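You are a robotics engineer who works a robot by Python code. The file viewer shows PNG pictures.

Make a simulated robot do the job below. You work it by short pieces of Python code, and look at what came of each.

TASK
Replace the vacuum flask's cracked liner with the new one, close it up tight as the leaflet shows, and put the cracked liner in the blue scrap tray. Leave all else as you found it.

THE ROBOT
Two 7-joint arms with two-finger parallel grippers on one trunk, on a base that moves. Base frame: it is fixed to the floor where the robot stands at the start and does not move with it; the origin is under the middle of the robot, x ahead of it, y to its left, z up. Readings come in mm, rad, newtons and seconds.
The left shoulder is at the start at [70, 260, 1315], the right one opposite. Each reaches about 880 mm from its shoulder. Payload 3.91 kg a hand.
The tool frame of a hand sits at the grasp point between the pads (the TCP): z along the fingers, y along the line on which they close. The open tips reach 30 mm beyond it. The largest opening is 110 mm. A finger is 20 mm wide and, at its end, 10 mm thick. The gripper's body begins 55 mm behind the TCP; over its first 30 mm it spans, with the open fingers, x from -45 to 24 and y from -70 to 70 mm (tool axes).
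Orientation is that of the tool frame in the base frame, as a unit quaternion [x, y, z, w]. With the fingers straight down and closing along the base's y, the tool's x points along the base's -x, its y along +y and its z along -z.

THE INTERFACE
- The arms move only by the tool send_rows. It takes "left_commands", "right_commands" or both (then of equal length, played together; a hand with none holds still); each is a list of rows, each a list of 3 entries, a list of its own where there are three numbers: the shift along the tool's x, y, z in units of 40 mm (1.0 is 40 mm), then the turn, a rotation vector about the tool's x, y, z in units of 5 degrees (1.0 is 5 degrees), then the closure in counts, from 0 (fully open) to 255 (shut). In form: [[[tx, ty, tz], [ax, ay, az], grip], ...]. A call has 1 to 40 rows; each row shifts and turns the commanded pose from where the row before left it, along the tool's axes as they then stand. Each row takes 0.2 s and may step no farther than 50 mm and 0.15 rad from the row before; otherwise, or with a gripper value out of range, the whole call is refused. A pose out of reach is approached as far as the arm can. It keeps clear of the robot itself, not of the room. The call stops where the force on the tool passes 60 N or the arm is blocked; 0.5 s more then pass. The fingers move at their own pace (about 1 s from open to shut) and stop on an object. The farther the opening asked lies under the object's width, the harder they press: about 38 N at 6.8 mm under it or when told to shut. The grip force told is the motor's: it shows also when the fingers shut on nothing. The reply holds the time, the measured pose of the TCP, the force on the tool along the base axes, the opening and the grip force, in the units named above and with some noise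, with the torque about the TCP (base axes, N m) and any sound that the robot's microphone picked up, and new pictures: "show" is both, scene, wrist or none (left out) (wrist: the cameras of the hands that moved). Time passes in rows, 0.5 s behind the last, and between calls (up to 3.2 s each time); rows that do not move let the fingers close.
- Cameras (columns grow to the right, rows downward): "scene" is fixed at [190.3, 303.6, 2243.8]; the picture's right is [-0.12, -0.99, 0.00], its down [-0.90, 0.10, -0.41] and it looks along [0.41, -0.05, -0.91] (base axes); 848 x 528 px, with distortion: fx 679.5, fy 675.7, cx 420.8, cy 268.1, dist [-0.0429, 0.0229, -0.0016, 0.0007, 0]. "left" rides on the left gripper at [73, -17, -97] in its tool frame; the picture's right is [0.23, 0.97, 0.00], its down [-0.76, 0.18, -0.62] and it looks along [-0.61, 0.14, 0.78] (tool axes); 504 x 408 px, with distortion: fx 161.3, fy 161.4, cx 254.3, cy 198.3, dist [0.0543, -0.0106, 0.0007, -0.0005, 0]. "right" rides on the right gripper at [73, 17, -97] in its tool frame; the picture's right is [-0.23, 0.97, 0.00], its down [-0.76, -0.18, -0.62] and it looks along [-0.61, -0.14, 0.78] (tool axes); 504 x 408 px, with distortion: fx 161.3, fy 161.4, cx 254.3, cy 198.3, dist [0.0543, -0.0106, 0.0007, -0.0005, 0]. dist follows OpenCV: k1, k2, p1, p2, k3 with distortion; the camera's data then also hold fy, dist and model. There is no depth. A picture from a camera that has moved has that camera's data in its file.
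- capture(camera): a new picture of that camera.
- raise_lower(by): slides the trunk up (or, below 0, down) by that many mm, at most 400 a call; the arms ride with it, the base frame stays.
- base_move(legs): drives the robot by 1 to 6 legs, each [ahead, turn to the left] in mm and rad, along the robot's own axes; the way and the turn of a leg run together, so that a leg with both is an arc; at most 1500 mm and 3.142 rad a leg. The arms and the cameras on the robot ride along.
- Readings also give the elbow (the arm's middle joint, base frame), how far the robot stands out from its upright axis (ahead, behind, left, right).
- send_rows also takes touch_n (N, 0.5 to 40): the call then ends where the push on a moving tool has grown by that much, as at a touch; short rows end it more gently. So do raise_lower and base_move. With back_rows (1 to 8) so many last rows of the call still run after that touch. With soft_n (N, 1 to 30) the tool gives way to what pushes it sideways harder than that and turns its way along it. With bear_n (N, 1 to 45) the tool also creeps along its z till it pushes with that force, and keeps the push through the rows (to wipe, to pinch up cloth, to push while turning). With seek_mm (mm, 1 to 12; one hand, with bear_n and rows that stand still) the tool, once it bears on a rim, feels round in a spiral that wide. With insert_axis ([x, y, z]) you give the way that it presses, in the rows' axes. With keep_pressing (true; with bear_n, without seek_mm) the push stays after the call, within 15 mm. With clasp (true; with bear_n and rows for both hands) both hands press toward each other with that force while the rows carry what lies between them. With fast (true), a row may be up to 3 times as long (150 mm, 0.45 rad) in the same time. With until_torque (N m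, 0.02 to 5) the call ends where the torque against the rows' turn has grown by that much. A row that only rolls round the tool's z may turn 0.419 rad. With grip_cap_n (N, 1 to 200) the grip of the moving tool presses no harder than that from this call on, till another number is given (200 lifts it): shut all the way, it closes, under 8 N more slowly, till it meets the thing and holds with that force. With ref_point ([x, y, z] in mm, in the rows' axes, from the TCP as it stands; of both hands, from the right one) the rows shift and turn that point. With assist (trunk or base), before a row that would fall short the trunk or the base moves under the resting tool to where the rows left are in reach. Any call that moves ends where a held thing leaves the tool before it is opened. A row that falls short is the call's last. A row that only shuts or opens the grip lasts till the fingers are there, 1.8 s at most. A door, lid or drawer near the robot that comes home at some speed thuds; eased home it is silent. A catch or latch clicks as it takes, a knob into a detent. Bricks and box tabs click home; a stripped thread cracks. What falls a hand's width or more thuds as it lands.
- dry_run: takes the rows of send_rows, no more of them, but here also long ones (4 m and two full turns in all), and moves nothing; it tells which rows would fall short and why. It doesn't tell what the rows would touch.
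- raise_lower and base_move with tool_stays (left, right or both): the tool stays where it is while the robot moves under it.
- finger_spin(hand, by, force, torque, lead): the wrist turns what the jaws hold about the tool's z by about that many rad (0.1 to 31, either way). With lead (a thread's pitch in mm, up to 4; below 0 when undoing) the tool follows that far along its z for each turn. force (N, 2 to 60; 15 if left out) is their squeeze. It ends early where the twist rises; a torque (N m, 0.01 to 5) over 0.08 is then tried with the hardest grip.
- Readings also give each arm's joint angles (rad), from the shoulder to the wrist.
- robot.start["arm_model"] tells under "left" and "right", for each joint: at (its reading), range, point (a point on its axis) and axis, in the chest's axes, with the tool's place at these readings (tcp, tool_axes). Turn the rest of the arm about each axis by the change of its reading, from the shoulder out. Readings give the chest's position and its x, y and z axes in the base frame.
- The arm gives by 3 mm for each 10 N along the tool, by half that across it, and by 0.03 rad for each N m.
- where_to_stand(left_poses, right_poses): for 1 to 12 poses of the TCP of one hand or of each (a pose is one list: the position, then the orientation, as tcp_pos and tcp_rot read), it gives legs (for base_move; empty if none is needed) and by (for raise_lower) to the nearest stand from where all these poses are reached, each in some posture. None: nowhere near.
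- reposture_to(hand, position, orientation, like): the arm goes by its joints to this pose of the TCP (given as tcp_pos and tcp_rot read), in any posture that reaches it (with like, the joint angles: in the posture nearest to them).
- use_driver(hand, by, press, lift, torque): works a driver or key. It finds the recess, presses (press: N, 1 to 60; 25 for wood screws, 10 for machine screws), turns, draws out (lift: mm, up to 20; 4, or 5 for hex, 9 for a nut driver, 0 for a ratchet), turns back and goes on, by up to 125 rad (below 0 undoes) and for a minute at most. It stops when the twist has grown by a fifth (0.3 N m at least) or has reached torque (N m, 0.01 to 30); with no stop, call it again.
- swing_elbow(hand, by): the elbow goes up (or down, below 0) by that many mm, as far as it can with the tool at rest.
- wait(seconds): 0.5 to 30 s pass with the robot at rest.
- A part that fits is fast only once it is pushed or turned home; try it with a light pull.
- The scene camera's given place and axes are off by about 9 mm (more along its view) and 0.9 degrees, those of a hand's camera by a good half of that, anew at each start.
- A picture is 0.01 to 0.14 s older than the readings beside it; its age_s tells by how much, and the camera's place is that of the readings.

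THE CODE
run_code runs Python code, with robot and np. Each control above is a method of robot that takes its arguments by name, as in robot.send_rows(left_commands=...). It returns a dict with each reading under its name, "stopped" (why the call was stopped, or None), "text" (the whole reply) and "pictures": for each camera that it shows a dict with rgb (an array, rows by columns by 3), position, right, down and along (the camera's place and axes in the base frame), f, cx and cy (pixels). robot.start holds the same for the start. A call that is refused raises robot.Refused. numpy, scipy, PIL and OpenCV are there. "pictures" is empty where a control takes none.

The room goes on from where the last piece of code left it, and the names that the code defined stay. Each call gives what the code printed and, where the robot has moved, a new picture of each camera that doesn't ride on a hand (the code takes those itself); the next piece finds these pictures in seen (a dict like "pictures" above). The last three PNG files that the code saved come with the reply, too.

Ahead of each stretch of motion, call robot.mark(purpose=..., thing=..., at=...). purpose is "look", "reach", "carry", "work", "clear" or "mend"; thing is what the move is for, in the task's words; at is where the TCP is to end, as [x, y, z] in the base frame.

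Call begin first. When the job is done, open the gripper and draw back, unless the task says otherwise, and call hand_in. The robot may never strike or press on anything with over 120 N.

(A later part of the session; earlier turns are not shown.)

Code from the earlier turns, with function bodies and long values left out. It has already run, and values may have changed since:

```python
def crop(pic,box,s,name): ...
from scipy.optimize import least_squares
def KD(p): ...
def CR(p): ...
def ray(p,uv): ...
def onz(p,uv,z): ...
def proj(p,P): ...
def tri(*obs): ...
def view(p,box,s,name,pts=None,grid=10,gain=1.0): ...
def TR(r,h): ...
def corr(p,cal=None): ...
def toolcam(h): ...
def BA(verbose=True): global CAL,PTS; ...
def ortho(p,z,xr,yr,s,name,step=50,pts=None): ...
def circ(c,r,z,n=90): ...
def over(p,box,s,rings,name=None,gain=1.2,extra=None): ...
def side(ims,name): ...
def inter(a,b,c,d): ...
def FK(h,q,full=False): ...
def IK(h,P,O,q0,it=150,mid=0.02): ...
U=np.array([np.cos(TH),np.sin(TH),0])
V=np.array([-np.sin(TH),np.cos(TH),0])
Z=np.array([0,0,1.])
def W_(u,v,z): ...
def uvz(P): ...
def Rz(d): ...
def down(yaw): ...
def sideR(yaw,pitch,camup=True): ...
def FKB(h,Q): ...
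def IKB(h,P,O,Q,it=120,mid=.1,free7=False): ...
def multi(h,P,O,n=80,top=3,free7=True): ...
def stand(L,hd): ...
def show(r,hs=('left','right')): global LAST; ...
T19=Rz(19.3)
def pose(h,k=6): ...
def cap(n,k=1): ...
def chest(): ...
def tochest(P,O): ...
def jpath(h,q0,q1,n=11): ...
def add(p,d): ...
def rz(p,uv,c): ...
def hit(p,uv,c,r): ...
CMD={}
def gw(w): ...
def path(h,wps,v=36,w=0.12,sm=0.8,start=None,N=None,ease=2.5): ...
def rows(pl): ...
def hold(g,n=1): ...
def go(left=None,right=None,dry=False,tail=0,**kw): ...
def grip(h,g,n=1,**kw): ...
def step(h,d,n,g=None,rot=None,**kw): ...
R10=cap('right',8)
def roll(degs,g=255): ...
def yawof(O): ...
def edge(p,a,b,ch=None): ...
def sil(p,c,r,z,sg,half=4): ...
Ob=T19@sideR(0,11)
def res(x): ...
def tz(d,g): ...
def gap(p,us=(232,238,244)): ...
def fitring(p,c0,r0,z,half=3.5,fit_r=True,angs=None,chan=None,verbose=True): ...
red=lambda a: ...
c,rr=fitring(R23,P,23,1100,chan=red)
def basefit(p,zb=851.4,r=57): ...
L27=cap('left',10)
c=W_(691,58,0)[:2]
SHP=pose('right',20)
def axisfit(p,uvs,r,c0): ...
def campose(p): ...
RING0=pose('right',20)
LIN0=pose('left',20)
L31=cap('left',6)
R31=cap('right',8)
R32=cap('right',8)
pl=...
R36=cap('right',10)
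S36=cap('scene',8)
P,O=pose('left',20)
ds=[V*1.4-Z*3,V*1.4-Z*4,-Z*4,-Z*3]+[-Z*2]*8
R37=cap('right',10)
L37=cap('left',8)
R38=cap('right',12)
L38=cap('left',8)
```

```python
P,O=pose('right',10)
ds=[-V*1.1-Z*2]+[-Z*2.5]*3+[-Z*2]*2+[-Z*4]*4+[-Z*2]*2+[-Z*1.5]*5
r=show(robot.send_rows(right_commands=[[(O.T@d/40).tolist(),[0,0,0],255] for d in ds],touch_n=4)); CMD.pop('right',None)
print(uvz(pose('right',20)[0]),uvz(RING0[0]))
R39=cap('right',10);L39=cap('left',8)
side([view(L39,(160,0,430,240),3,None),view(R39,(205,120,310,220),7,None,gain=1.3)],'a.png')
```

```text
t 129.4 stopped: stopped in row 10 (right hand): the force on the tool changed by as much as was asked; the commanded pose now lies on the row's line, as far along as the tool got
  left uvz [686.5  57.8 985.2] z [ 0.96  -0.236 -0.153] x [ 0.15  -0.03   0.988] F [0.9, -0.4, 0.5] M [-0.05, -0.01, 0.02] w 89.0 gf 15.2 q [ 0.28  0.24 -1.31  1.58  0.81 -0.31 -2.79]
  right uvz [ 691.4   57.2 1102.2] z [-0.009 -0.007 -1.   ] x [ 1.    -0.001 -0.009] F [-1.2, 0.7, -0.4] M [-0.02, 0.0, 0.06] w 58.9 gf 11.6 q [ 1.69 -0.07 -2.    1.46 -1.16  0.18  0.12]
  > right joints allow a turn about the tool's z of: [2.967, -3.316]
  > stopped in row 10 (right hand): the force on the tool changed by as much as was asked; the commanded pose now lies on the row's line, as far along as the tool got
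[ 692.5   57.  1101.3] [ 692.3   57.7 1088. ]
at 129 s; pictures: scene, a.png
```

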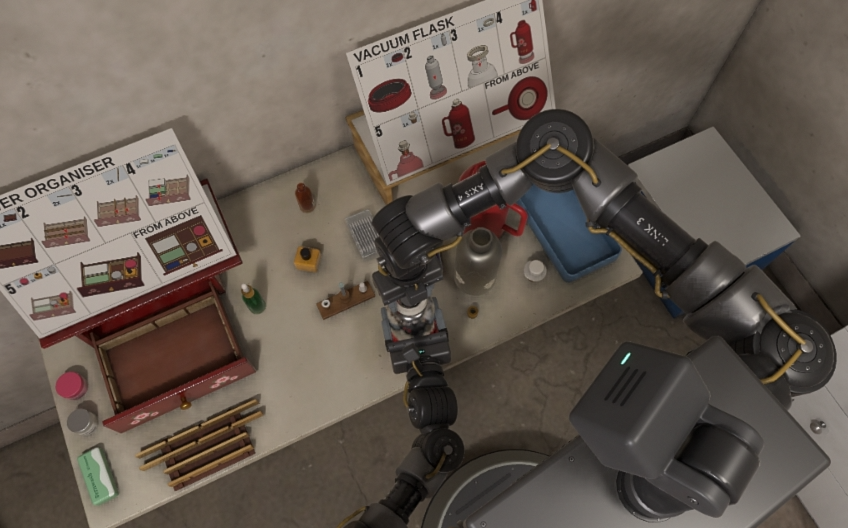

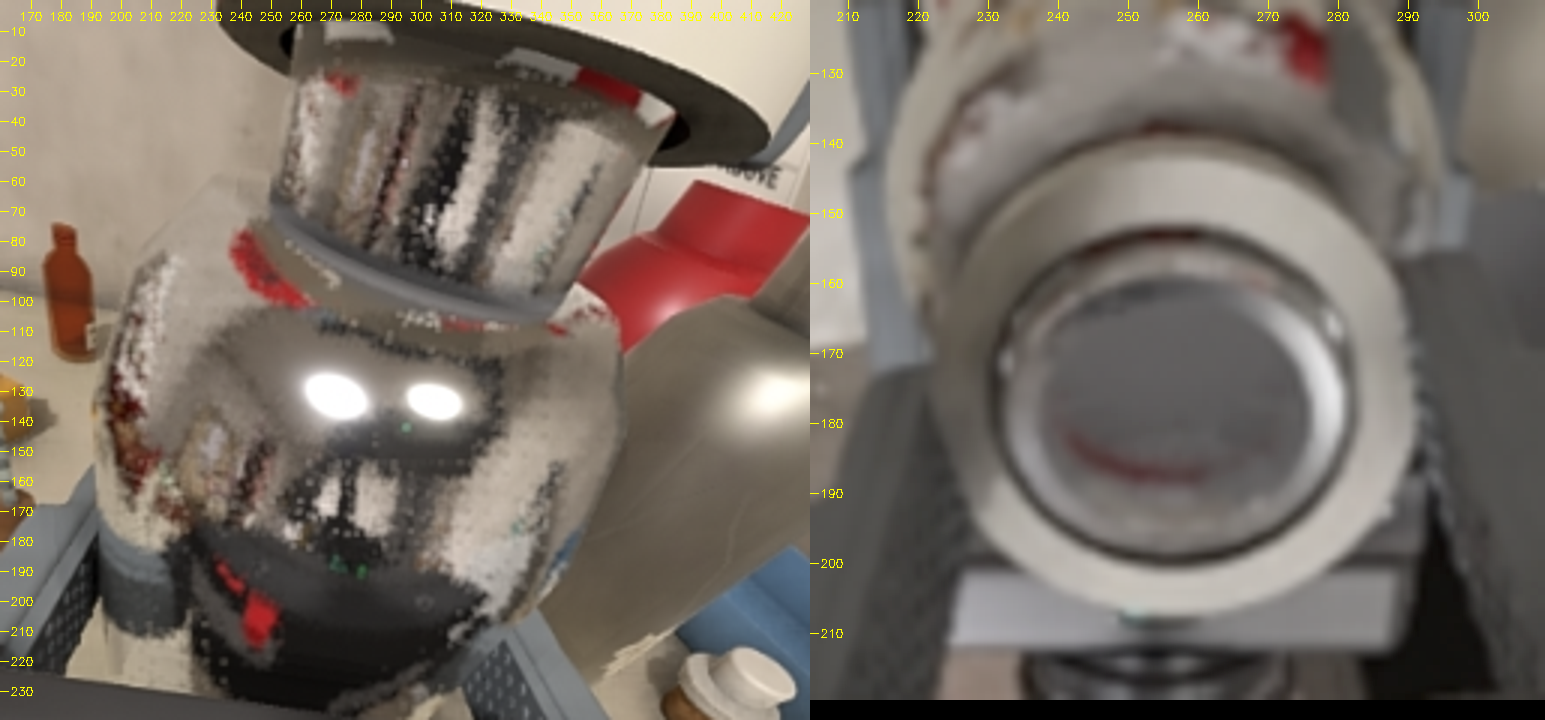

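```python
ds=[-U*0.5-Z*1.5]+[-Z*2]*4+[-Z*1.5]*5
r=show(robot.send_rows(right_commands=[[(O.T@d/40).tolist(),[0,0,0],255] for d in ds],touch_n=8)); CMD.pop('right',None)
print(uvz(pose('right',20)[0]),uvz(RING0[0]))
R40=cap('right',10);L40=cap('left',8)
side([view(L40,(160,0,430,240),3,None),view(R40,(205,120,310,220),7,None,gain=1.3)],'a.png')
```

```text
t 130.8 stopped: stopped in row 5 (right hand): the force on the tool changed by as much as was asked; the commanded pose now lies on the row's line, as far along as the tool got
  left uvz [686.5  57.9 985.2] z [ 0.96  -0.234 -0.156] x [ 0.153 -0.029  0.988] F [0.9, 0.3, 1.0] M [-0.03, -0.05, 0.0] w 89.0 gf 15.3 q [ 0.28  0.24 -1.31  1.58  0.81 -0.31 -2.79]
  right uvz [ 690.9   59.5 1100.4] z [-0.009 -0.007 -1.   ] x [ 1.    -0.001 -0.009] F [-0.6, -0.1, -1.0] M [0.03, -0.06, -0.04] w 58.9 gf 11.5 q [ 1.69 -0.07 -2.    1.46 -1.16  0.17  0.12]
  > right joints allow a turn about the tool's z of: [2.967, -3.316]
  > stopped in row 5 (right hand): the force on the tool changed by as much as was asked; the commanded pose now lies on the row's line, as far along as the tool got
[ 691.    56.5 1100.1] [ 692.3   57.7 1088. ]
at 131 s; pictures: scene, a.png
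```

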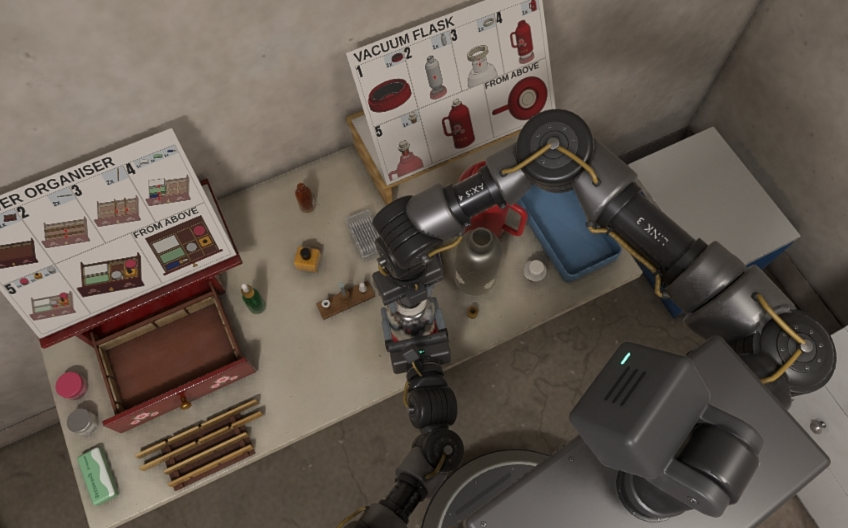

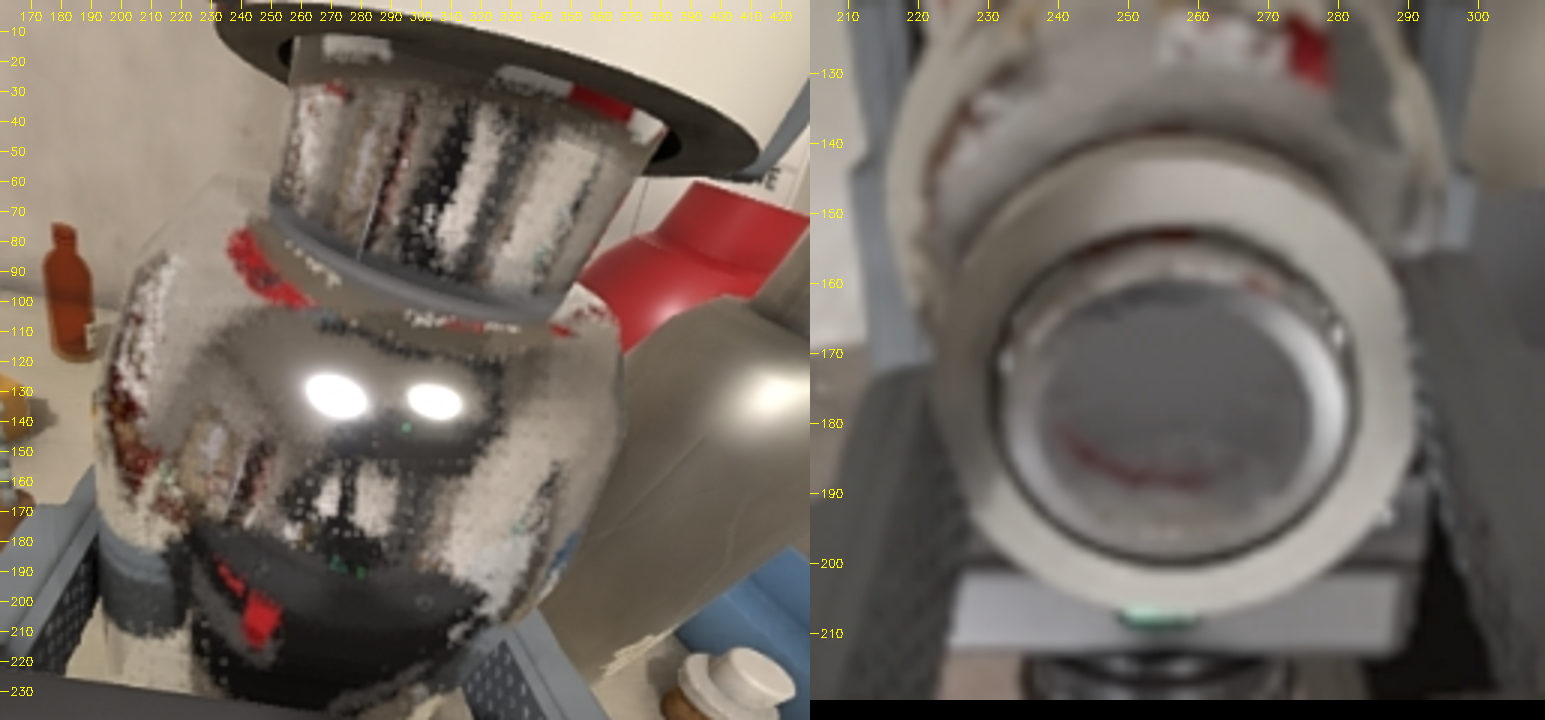

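```python
robot.mark(purpose='mend',thing="seal ring",at=pose('right')[0].round().tolist())
grip('right',gw(68))
R41=cap('right',10);L41=cap('left',8)
side([view(L41,(160,0,430,240),3,None),view(R41,(205,120,310,220),7,None,gain=1.3)],'a.png')
```

```text
t 131.4 stopped: None
  right uvz [ 691.4   58.  1100.3] z [-0.009 -0.007 -1.   ] x [ 1.    -0.001 -0.009] F [0.2, 0.5, -0.8] M [0.02, 0.01, 0.02] w 67.9 gf 0.1 q [ 1.69 -0.07 -2.    1.46 -1.16  0.17  0.12]
  > right joints allow a turn about the tool's z of: [2.967, -3.316]
at 131 s; pictures: scene, a.png
```

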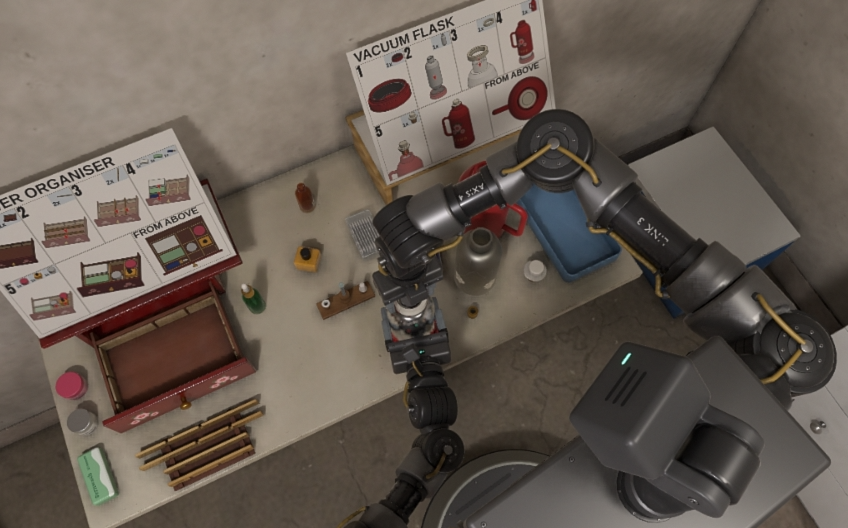

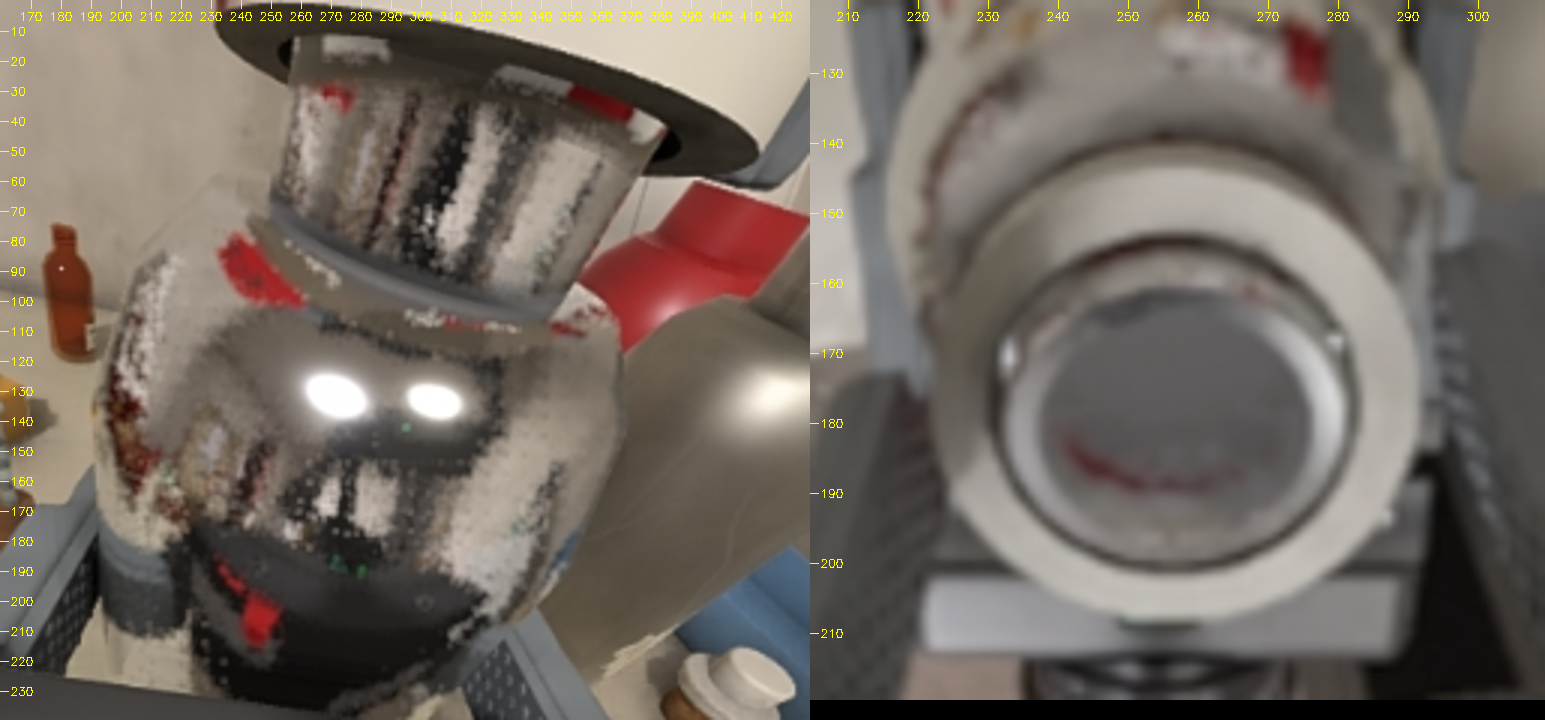

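```python
L41=cap('left',16);R41=cap('right',16)
view(L41,(220,0,440,110),7,'a.png',gain=1.3); view(R41,(212,130,302,215),12,'b.png',gain=1.3)
```

```text
at 131 s; pictures: a.png, b.png
```

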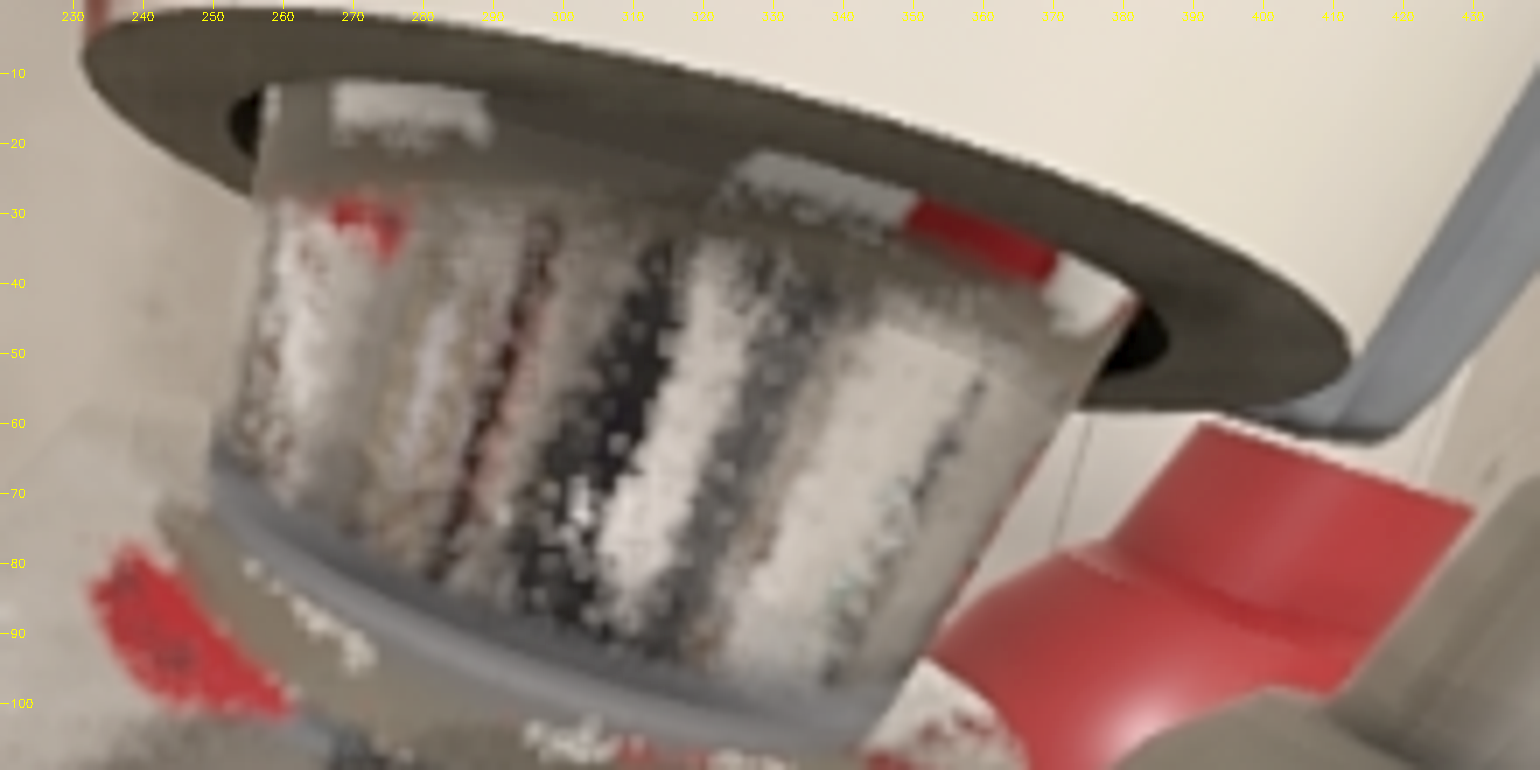

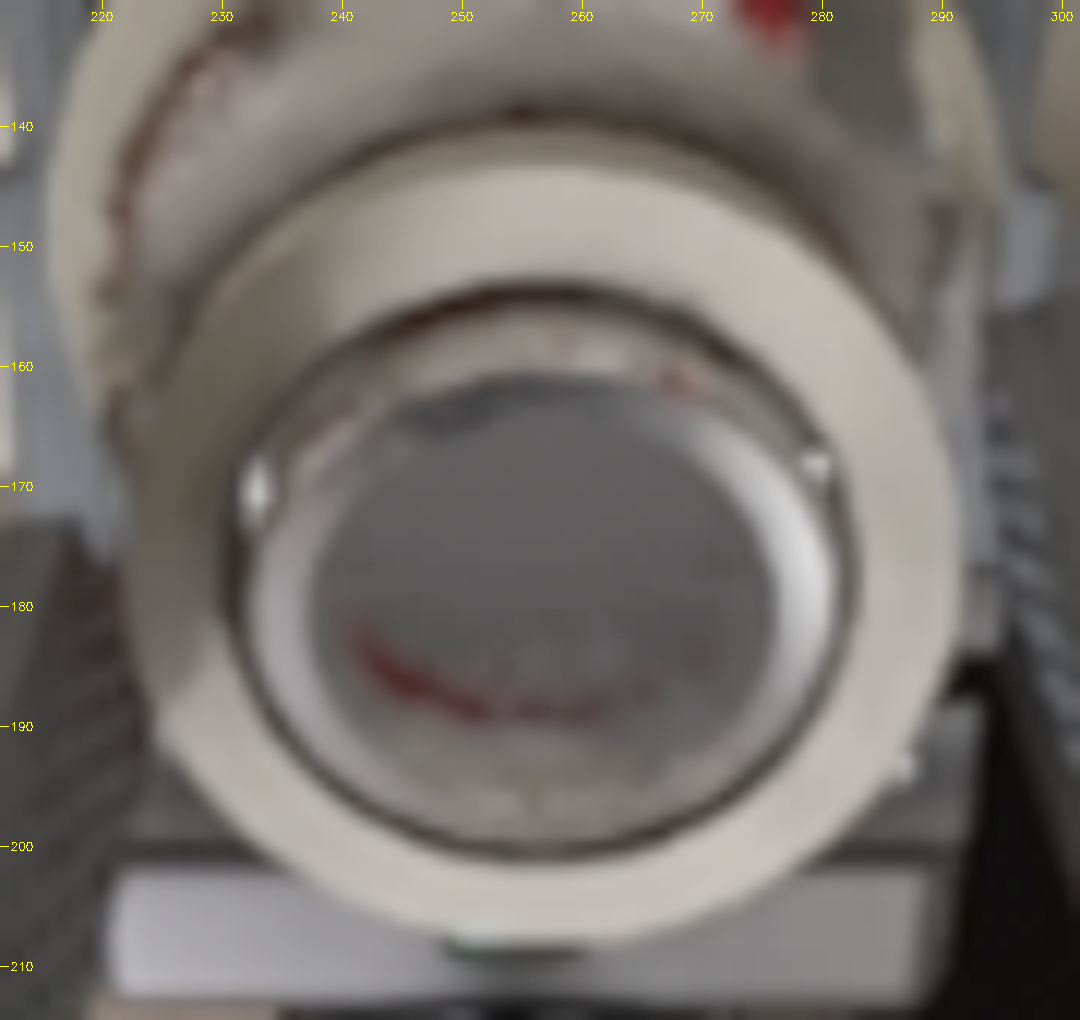

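```python
def tiltfit(p,uvs,c0,r):
    q=corr(p)
    def res(x):
        n=U*x[3]+V*x[4]+Z; n=n/np.linalg.norm(n); a=np.cross(V,n); a/=np.linalg.norm(a); b=np.cross(n,a)
        t=np.linspace(0,2*np.pi,721); C2=proj(q,x[:3]+r*(np.outer(np.cos(t),a)+np.outer(np.sin(t),b)))
        out=[]
        for uv in uvs:
            d=C2[:-1]-uv; i=np.argmin((d**2).sum(1)); e=C2[i+1]-C2[i]; out.append((e[0]*d[i,1]-e[1]*d[i,0])/np.linalg.norm(e))
        return np.array(out)
    o=least_squares(res,[*c0,0.12,0],diff_step=None,x_scale=[1,1,1,.02,.02]); print(uvz(o.x[:3]),'tilt',np.degrees(np.arctan(o.x[3:])).round(1),o.fun.round(1)); return o.x
xl=tiltfit(L41,[(231.3,8),(240,18.3),(255,27),(240,1.5),(255,0.6),(280,2.7),(320,10),(360,22),(390,34),(407,44),(412.3,51),(405,56),(390,58),(374,58)],W_(691,57,1072),30.4)
xr=tiltfit(R41,[(256,143.3),(270,145.8),(285,156.5),(291.7,175),(287,192),(275,203.7),(262,207.7),(240,205),(228,195),(222,178),(240,147)],W_(691,57,1084),30.4)
print(uvz(pose('right',20)[0]))
```

```text
[ 689.7   58.1 1070.5] tilt [ 8.2 -0.2] [-0.   0.1  0.1 -0.1 -0.1  0.2  0.6 -0.1 -0.5 -0.4  0.5 -0.4 -0.3  0.1]
[ 692.8   57.1 1082.5] tilt [ 9.7 -1.4] [ 0.   0.2 -0.  -0.1 -0.  -0.1  0.4 -0.3 -0.1  0.3 -0.3]
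[ 692.2   57.3 1100.8]
at 131 s; pictures: none, as the robot has not moved
```

```python
NC=W_(691.8,57.2,0)
robot.mark(purpose='mend',thing="seal ring",at=(NC+Z*1099).round().tolist())
pr=path('right',[(NC+Z*1124,down(-150),gw(68),10),(NC+Z*1124,down(-70.7),gw(49))],w=.14)
r=go(right=pr)
R42=cap('right',12); P,O=campose(R42); print(uvz(P))
over(R42,(205,120,310,220),9,[(NC,21.3,1084.5)],'a.png',extra=[P+O@np.array([x,y,30]) for x in(-10,10) for y in(-24.5,24.5)])
```

```text
t 134.7 stopped: None
  right uvz [ 690.9   58.2 1124.6] z [ 0.     0.003 -1.   ] x [-0.004  1.     0.003] F [1.2, -0.3, 0.5] M [0.03, 0.0, -0.01] w 49.0 gf 0.1 q [ 1.87 -0.12 -2.21  1.55 -0.9   0.3  -1.32]
  > right joints allow a turn about the tool's z of: [4.538, -1.92]
   err right [-0.9  1.   0.6] [ 0.16 -0.03  0.24]
[ 691.5   57.4 1123.4]
at 135 s; pictures: scene, a.png
```

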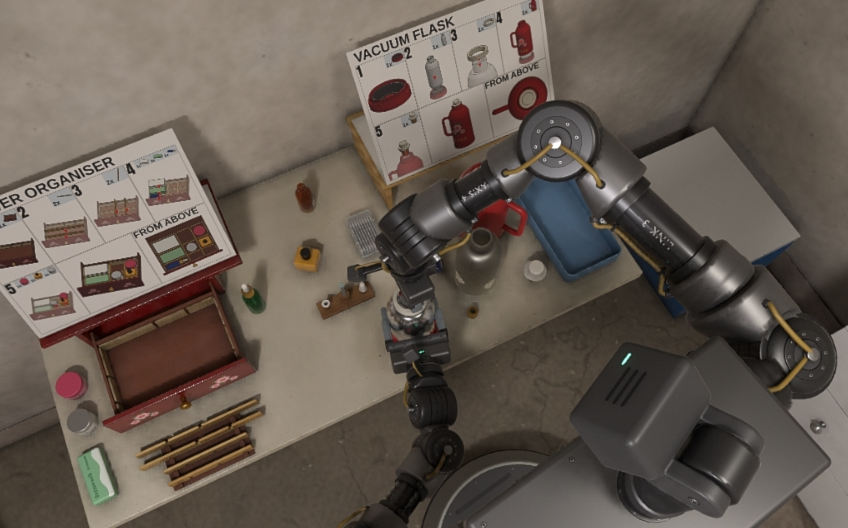

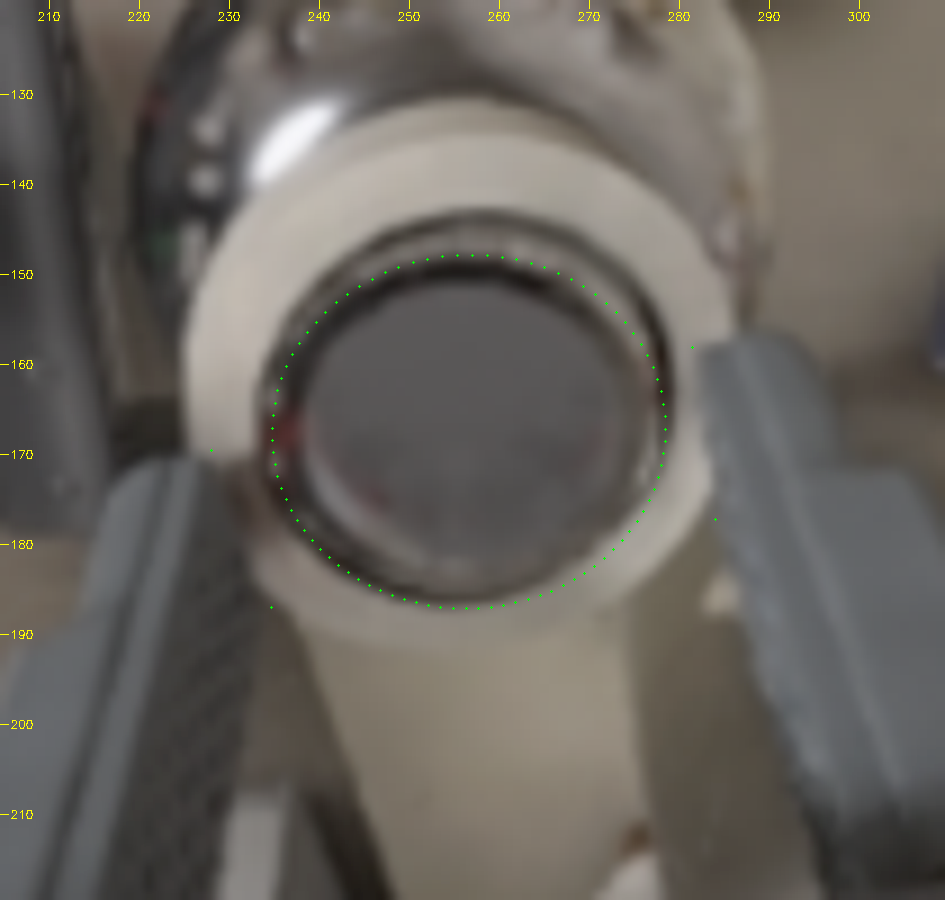

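```python
ds=[-U*0.6-Z*2,-Z*3]+[-Z*1.5]*4+[-Z*2.5]*5+[-Z*1.5]*4
r=show(robot.send_rows(right_commands=[[(O.T@d/40).tolist(),[0,0,0],int(gw(49))] for d in ds],touch_n=10)); CMD.pop('right',None)
print(uvz(pose('right',20)[0]))
R43=cap('right',10);L43=cap('left',8)
side([view(L43,(160,0,430,240),3,None),view(R43,(205,120,310,220),7,None,gain=1.3)],'a.png')
```

```text
t 137.8 stopped: None
  left uvz [686.7  58.1 985.1] z [ 0.959 -0.237 -0.153] x [ 0.15  -0.029  0.988] F [1.1, 1.1, -0.8] M [-0.01, -0.1, -0.06] w 89.0 gf 14.7 q [ 0.28  0.24 -1.31  1.57  0.81 -0.3  -2.78]
  right uvz [ 690.5   57.1 1097.1] z [ 0.     0.003 -1.   ] x [-0.003  1.     0.003] F [-0.2, -0.7, 8.8] M [-0.08, 0.06, 0.04] w 49.0 gf 0.1 q [ 1.79 -0.12 -2.19  1.52 -0.93  0.25 -1.35]
  > right joints allow a turn about the tool's z of: [4.538, -1.745]
[ 689.4   56.1 1097.4]
at 138 s; pictures: scene, a.png
```

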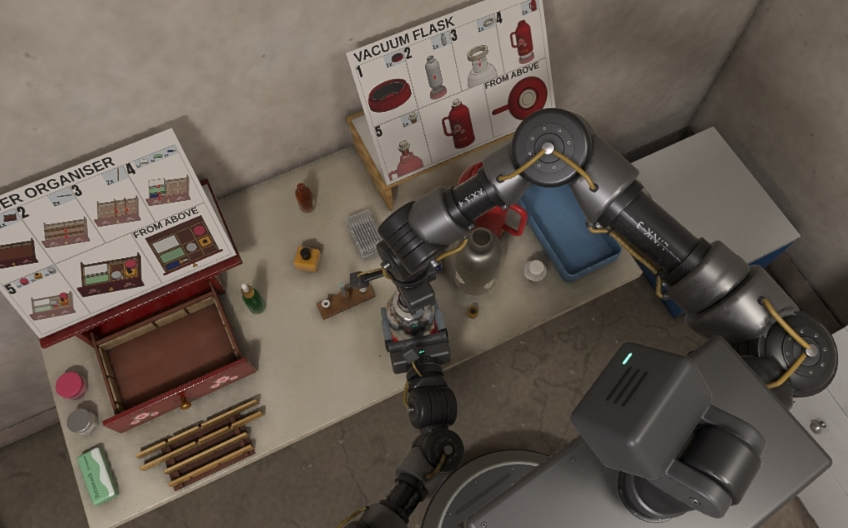

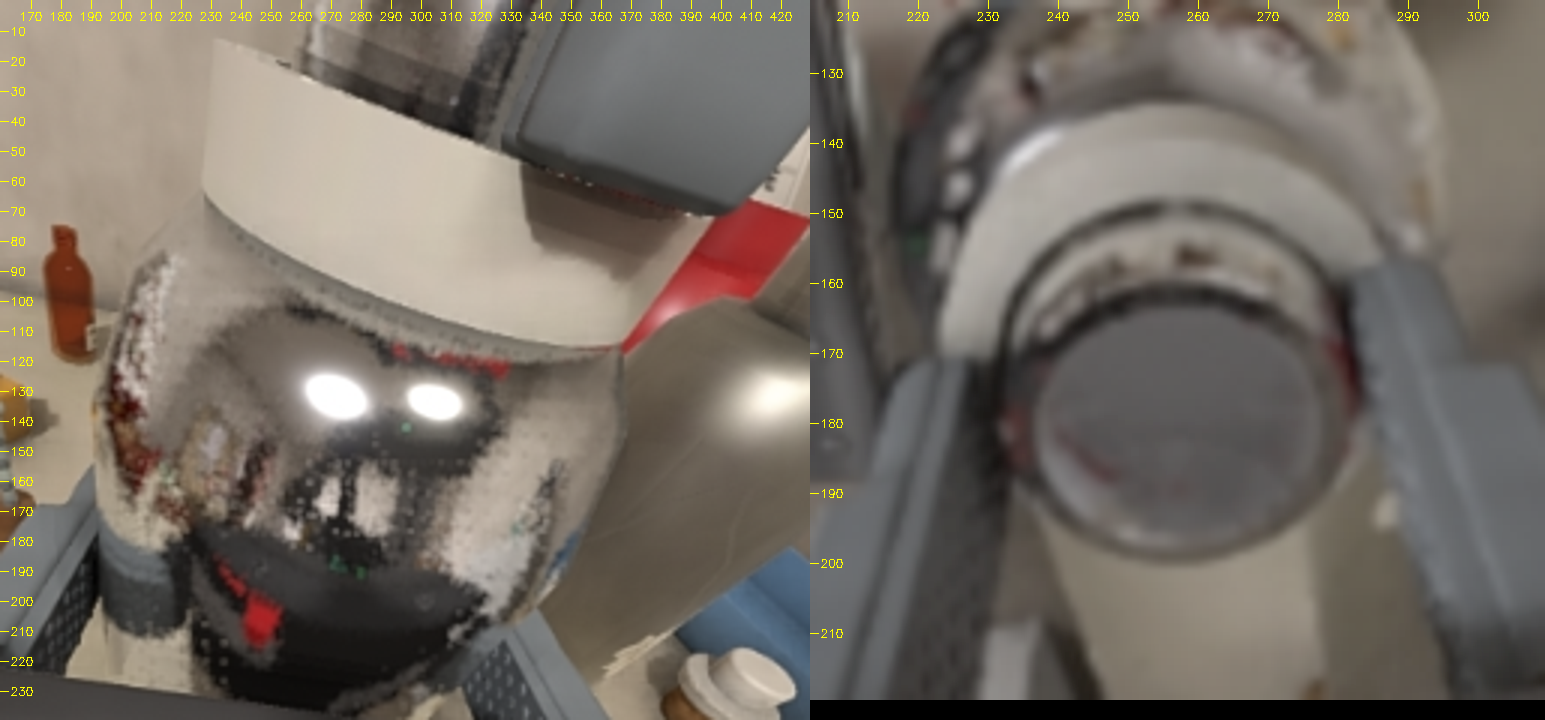

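```python
robot.mark(purpose='reach',thing="flask's shell",at=(SHP[0]+Z*40).round().tolist())
Pr,Or=pose('right',10); Pr=Pr-Z*3
SHC=SHP[0].copy()+SHP[1][:,2]*15; SHC[2]=0
pr=path('right',[(Pr+Z*50,down(-70),gw(52),18),(W_(790,-90,1165),down(-48),gw(76)),(SHC+Z*1150,down(-31),gw(76),28),(SHC+Z*1122,down(-30),gw(76),14)],start=(Pr,Or))
Pl,Ol=pose('left',10)
pl=path('left',[(W_(655,64,988),T19@sideR(-10,9),0,14),(W_(618,60,975),T19@sideR(-4,10),0,18),(W_(612,58,880),Ob,0,22)],start=(Pl,Ol))
pl=[(Pl,Ol,255)]*3+[(Pl,Ol,0)]*3+[(a,b,0) for a,b,g in pl]
go(left=pl,right=pr,dry=True); r=go(left=pl,right=pr)
R44=cap('right',12);L44=cap('left',10);S44=cap('scene',8)
c,rr=fitring(R44,SHC,23,1072.5,half=2.5,chan=red); P,O=campose(R44); print(uvz(P)); print(basefit(L44))
side([over(R44,(195,100,320,210),6,[(c,rr,1072.5)]),view(S44,(365,270,455,375),7,None)],'a.png'); view(L44,(150,0,380,230),4,'b.png')
```

```text
17 rows; every row is in reach
t 141.7 stopped: None
  left uvz [612.8  57.7 876.7] z [ 0.981 -0.005 -0.192] x [ 0.192 -0.005  0.981] F [-0.2, -0.1, 0.7] M [0.01, -0.03, 0.03] w 109.8 gf 0.1 q [ 0.06  0.03 -1.27  1.16  1.06 -0.06 -2.74]
  right uvz [ 870.5 -200.1 1122.3] z [ 0.003  0.001 -1.   ] x [-0.653  0.757 -0.001] F [-0.4, 0.4, 0.4] M [-0.01, -0.03, 0.01] w 76.0 gf 0.1 q [ 1.79  0.31 -2.37  1.16 -0.96  0.47 -2.79]
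  > left joints allow a turn about the tool's z of: [0.524, -2.618]
  > right joints allow a turn about the tool's z of: [6.109, -0.349]
   err left [ 0.8 -0.3 -3.3] [ 0.2   0.07 -0.35]
   err right [1.2 3.  0.3] [ 0.03 -0.16  0.09]
ring [ 869.6 -202.3 1072.5] r 23.93 res 0.7
[ 871.8 -201.6 1122.4]
numpy/_core/fromnumeric.py:3860: RuntimeWarning: Mean of empty slice.
  return _methods._mean(a, axis=axis, dtype=dtype,
numpy/_core/_methods.py:144: RuntimeWarning: invalid value encountered in scalar divide
  ret = ret.dtype.type(ret / rcount)
Traceback (most recent call last):
  File "code67", line 10, in <module>
    c,rr=fitring(R44,SHC,23,1072.5,half=2.5,chan=red); P,O=campose(R44); print(uvz(P)); print(basefit(L44))
                                                                                              ~~~~~~~^^^^^
  File "code43", line 21, in basefit
    k=np.where(f>0.5*(np.median(f[f>.15])+f[-1]))[0].max()
ValueError: zero-size array to reduction operation maximum which has no identity
at 142 s; pictures: scene
```

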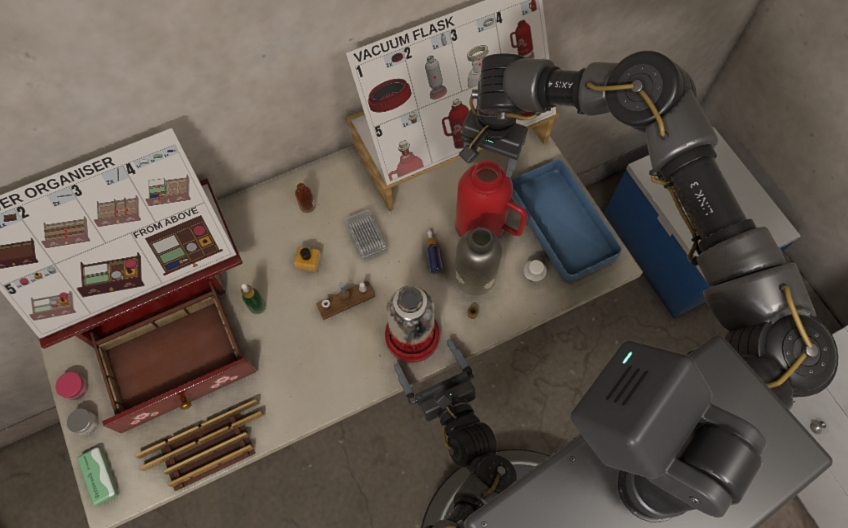

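```python
def basefit(p,zb=851.4,r=57,c0=None):
    q=corr(p); c0=W_(691,58,0) if c0 is None else c0; pts=[]; rp=dict(rgb=np.repeat(red(p['rgb'].astype(float))[...,None],3,2))
    d0=q['position'][:2]-c0[:2]; a0=np.arctan2(d0[1],d0[0])
    for a in a0+np.radians(np.arange(-50,51,10)):
        d=np.array([np.cos(a),np.sin(a),0]); A=proj(q,[np.r_[c0[:2],zb]+d*(r-6),np.r_[c0[:2],zb]+d*(r+8)]); pts.append(edge(rp,A[0],A[1]))
    X=np.array([onz(q,uv,zb)[:2] for uv in pts])
    o=least_squares(lambda x:np.linalg.norm(X-x,axis=1)-r,c0[:2],loss='soft_l1',f_scale=.4); return uvz(np.r_[o.x,0]),np.abs(o.fun).mean().round(2)
print(basefit(L44),basefit(L27))
side([over(R44,(195,100,320,210),7,[(c,22.6,1072.5),(c,28,1072.5)]),view(S44,(365,270,455,375),7,None)],'a.png'); view(L44,(150,0,380,230),4,'b.png')
```

```text
(array([693.5,  58.4,   0. ]), np.float64(0.2)) (array([694.3,  57.4,   0. ]), np.float64(0.11))
at 142 s; pictures: a.png, b.png
```

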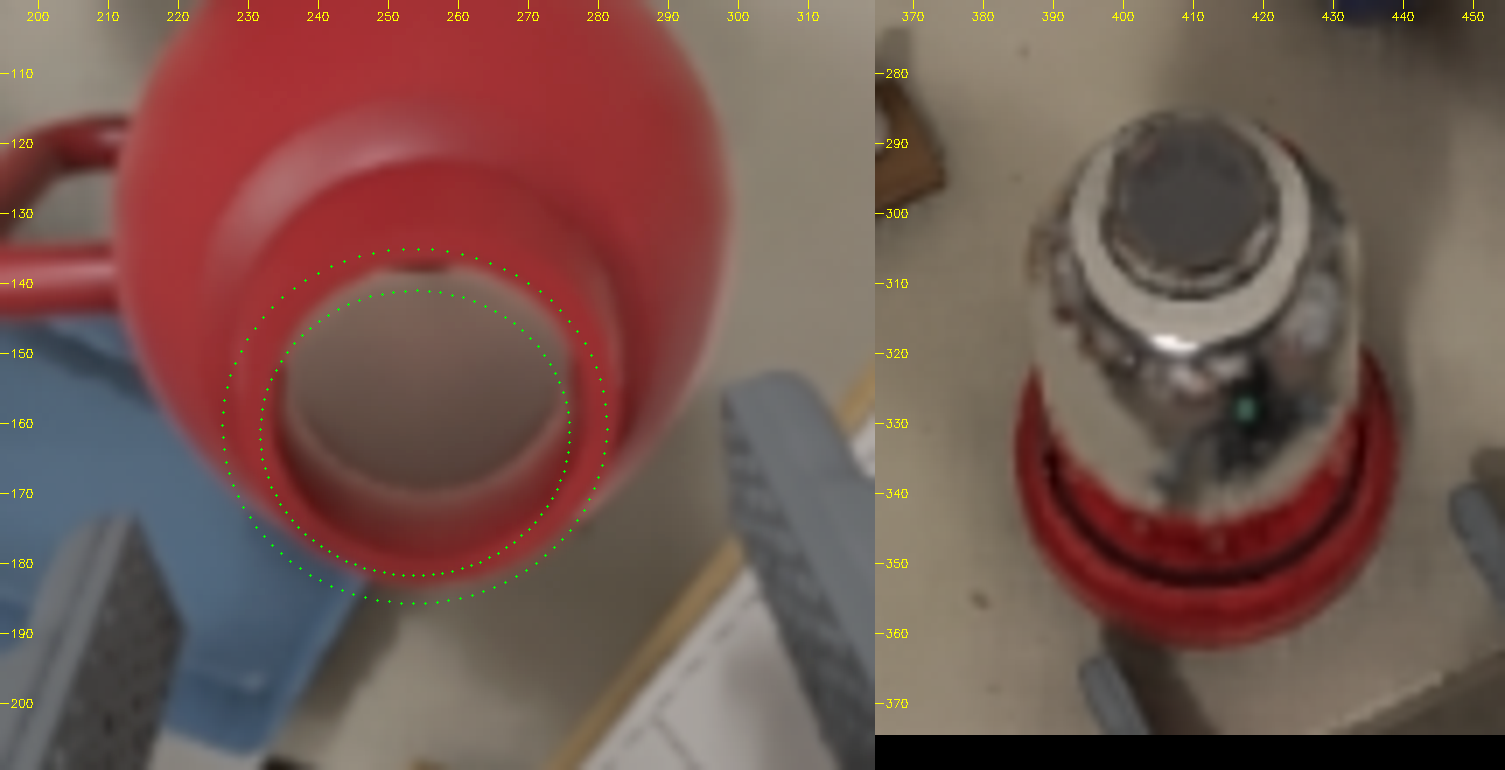

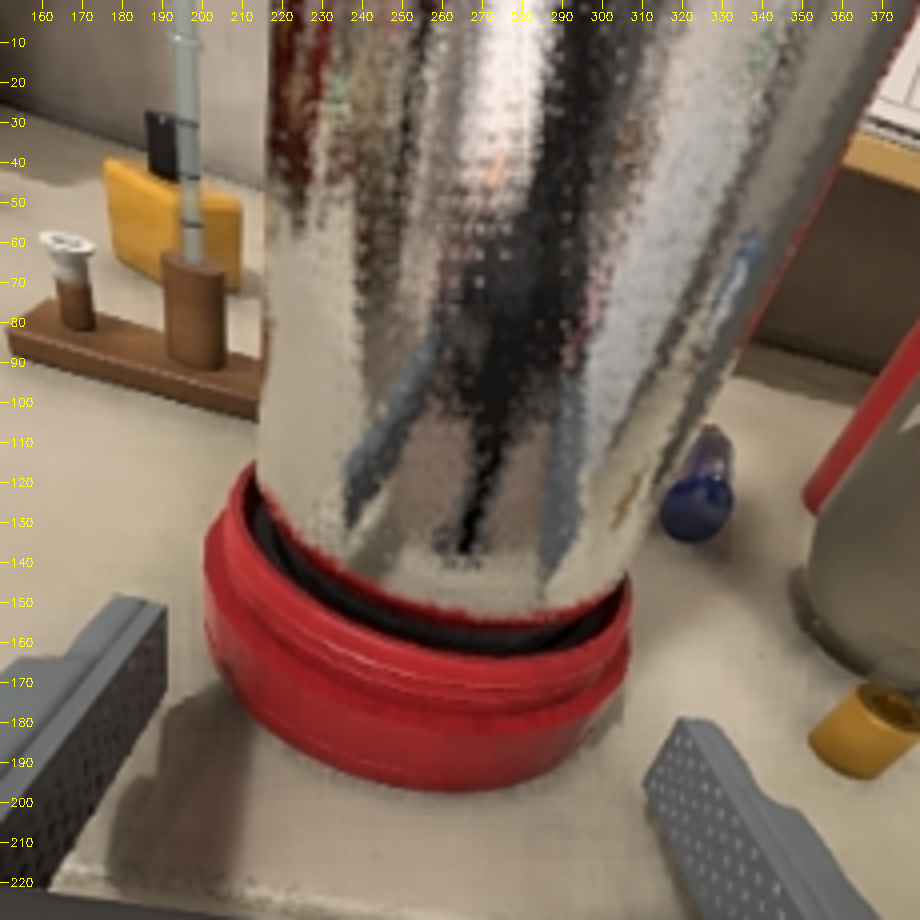

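```python
def circ3(p,uvs,z):
    X=np.array([onz(corr(p),uv,z)[:2] for uv in uvs]); o=least_squares(lambda x:np.linalg.norm(X-x[:2],axis=1)-x[2],[*X.mean(0),20]); print(uvz(np.r_[o.x[:2],z]),o.x[2].round(1),o.fun.round(1)); return np.r_[o.x[:2],0]
c=circ3(R44,[(255,137.3),(255,179),(233,159),(277.3,159)],1072.5); print(uvz(SHC))
c=0.7*c+0.3*SHC
r=go(right=path('right',[(c+Z*1081,down(-30),gw(70))],start=campose(R44),v=12))
grip('right',255,grip_cap_n=200)
R45=cap('right',10); SH1=pose('right',20); print(uvz(SH1[0]),SH1[1][:,2].round(4))
side([view(R10,(200,110,320,220),6,None),view(R45,(200,110,320,220),6,None)],'a.png')
```

```text
[ 869.3 -198.6 1072.5] 22.5 [ 0.1  0.1 -0.1 -0.1]
[ 869.3 -203.     0. ]
t 143.7 stopped: None
  right uvz [ 867.5 -200.3 1081. ] z [-0.002  0.001 -1.   ] x [-0.65   0.76   0.002] F [-0.1, 0.8, -0.4] M [0.03, 0.0, -0.01] w 71.9 gf 0.0 q [ 1.71  0.3  -2.37  1.12 -0.92  0.43 -2.79]
  > right joints allow a turn about the tool's z of: [6.109, -0.349]
   err right [-1.8 -0.3 -0. ] [ 0.06  0.09 -0.13]
t 145.0 stopped: None
  right uvz [ 867.6 -200.2 1081.4] z [-0.001  0.003 -1.   ] x [-0.65   0.76   0.002] F [0.2, 1.0, 1.0] M [0.07, -0.02, 0.0] w 60.1 gf 37.7 q [ 1.72  0.3  -2.37  1.12 -0.91  0.43 -2.79]
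  > right joints allow a turn about the tool's z of: [6.109, -0.349]
[ 868.4 -202.5 1082.2] [-9.0e-04  3.2e-03 -1.0e+00]
at 145 s; pictures: scene, a.png
```

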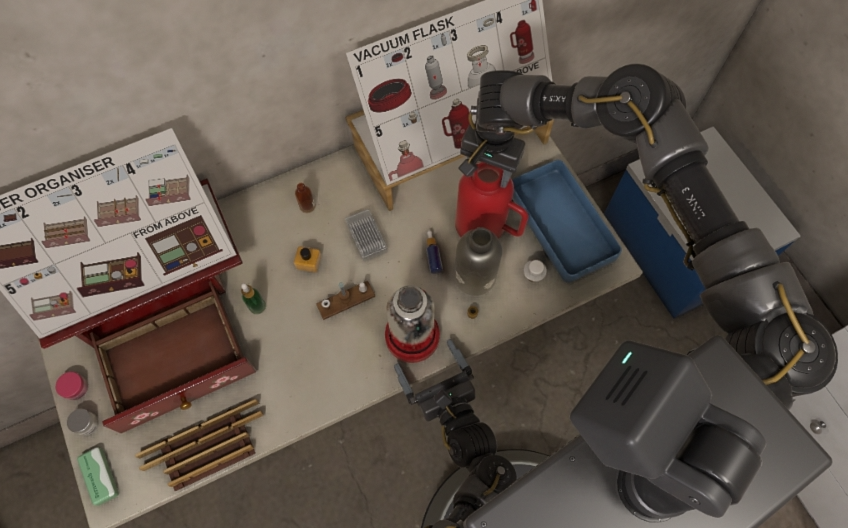

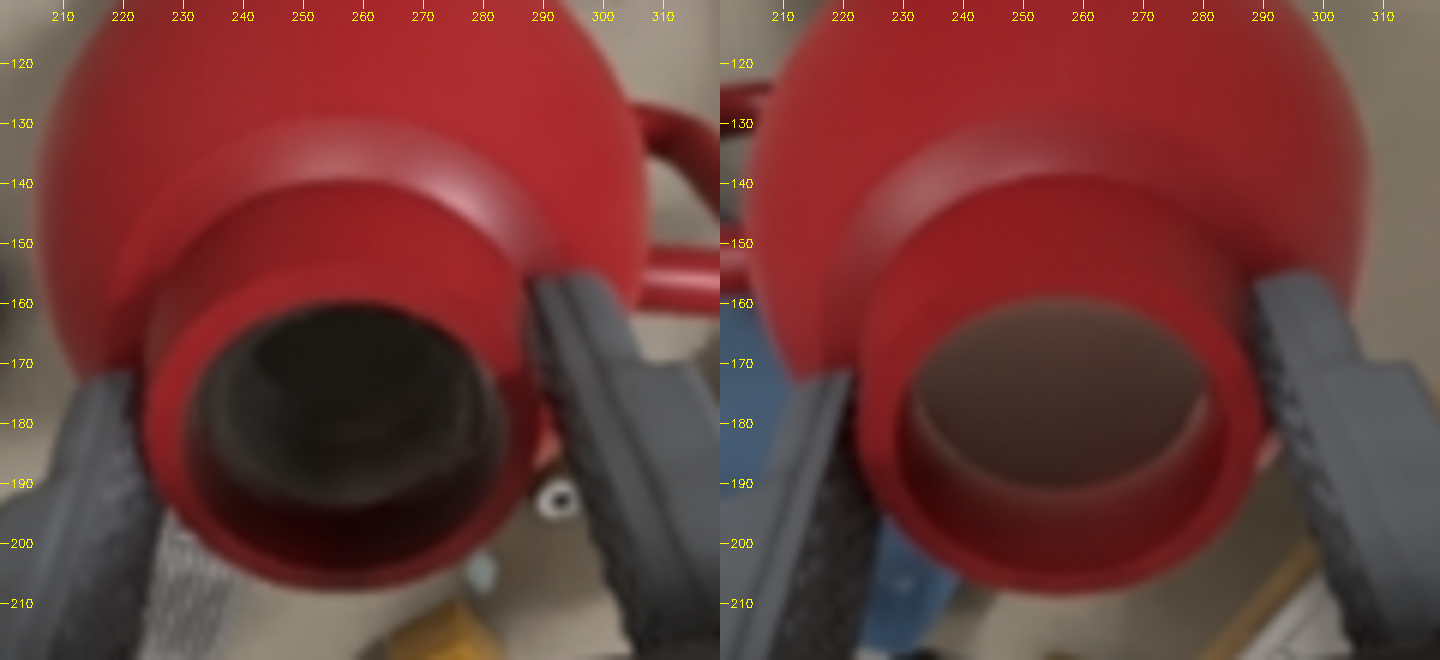

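```python
BC=W_(691.0,57.3,0)
O1=Rz(30)@SH1[1]
robot.mark(purpose='carry',thing="flask's shell",at=(BC+Z*1326).round().tolist())
pr=path('right',[(SH1[0]+Z*60,SH1[1],255,20),(np.r_[SH1[0][:2],1345],SH1[1],255,34),(BC+Z*1348,O1,255,30),(BC+Z*1328,O1,255,10)],start=SH1)
go(right=pr,dry=True); r=go(right=pr)
R46=cap('right',10);S46=cap('scene',8);L46=cap('left',4)
P,O=pose('right',20); print(uvz(P),(T19.T@O[:,2]).round(4))
side([view(R45,(195,60,320,220),5,None),view(R46,(195,60,320,220),5,None),view(S46,(355,230,465,375),5.5,None)],'a.png')
```

```text
24 rows; every row is in reach
t 150.1 stopped: None
  right uvz [ 688.6   61.7 1325.1] z [-0.006 -0.004 -1.   ] x [-0.942  0.334  0.004] F [0.1, 0.0, -2.0] M [0.03, -0.02, 0.02] w 60.1 gf 37.5 q [ 2.2  -0.07 -2.    1.52 -1.12  0.66 -2.63]
  > right joints allow a turn about the tool's z of: [5.76, -0.698]
   err right [-2.4  4.4 -2.9] [-0.42  0.25 -0.11]
[ 689.5   59.3 1324.3] [-0.006  -0.0025 -1.    ]
at 150 s; pictures: scene, a.png
```

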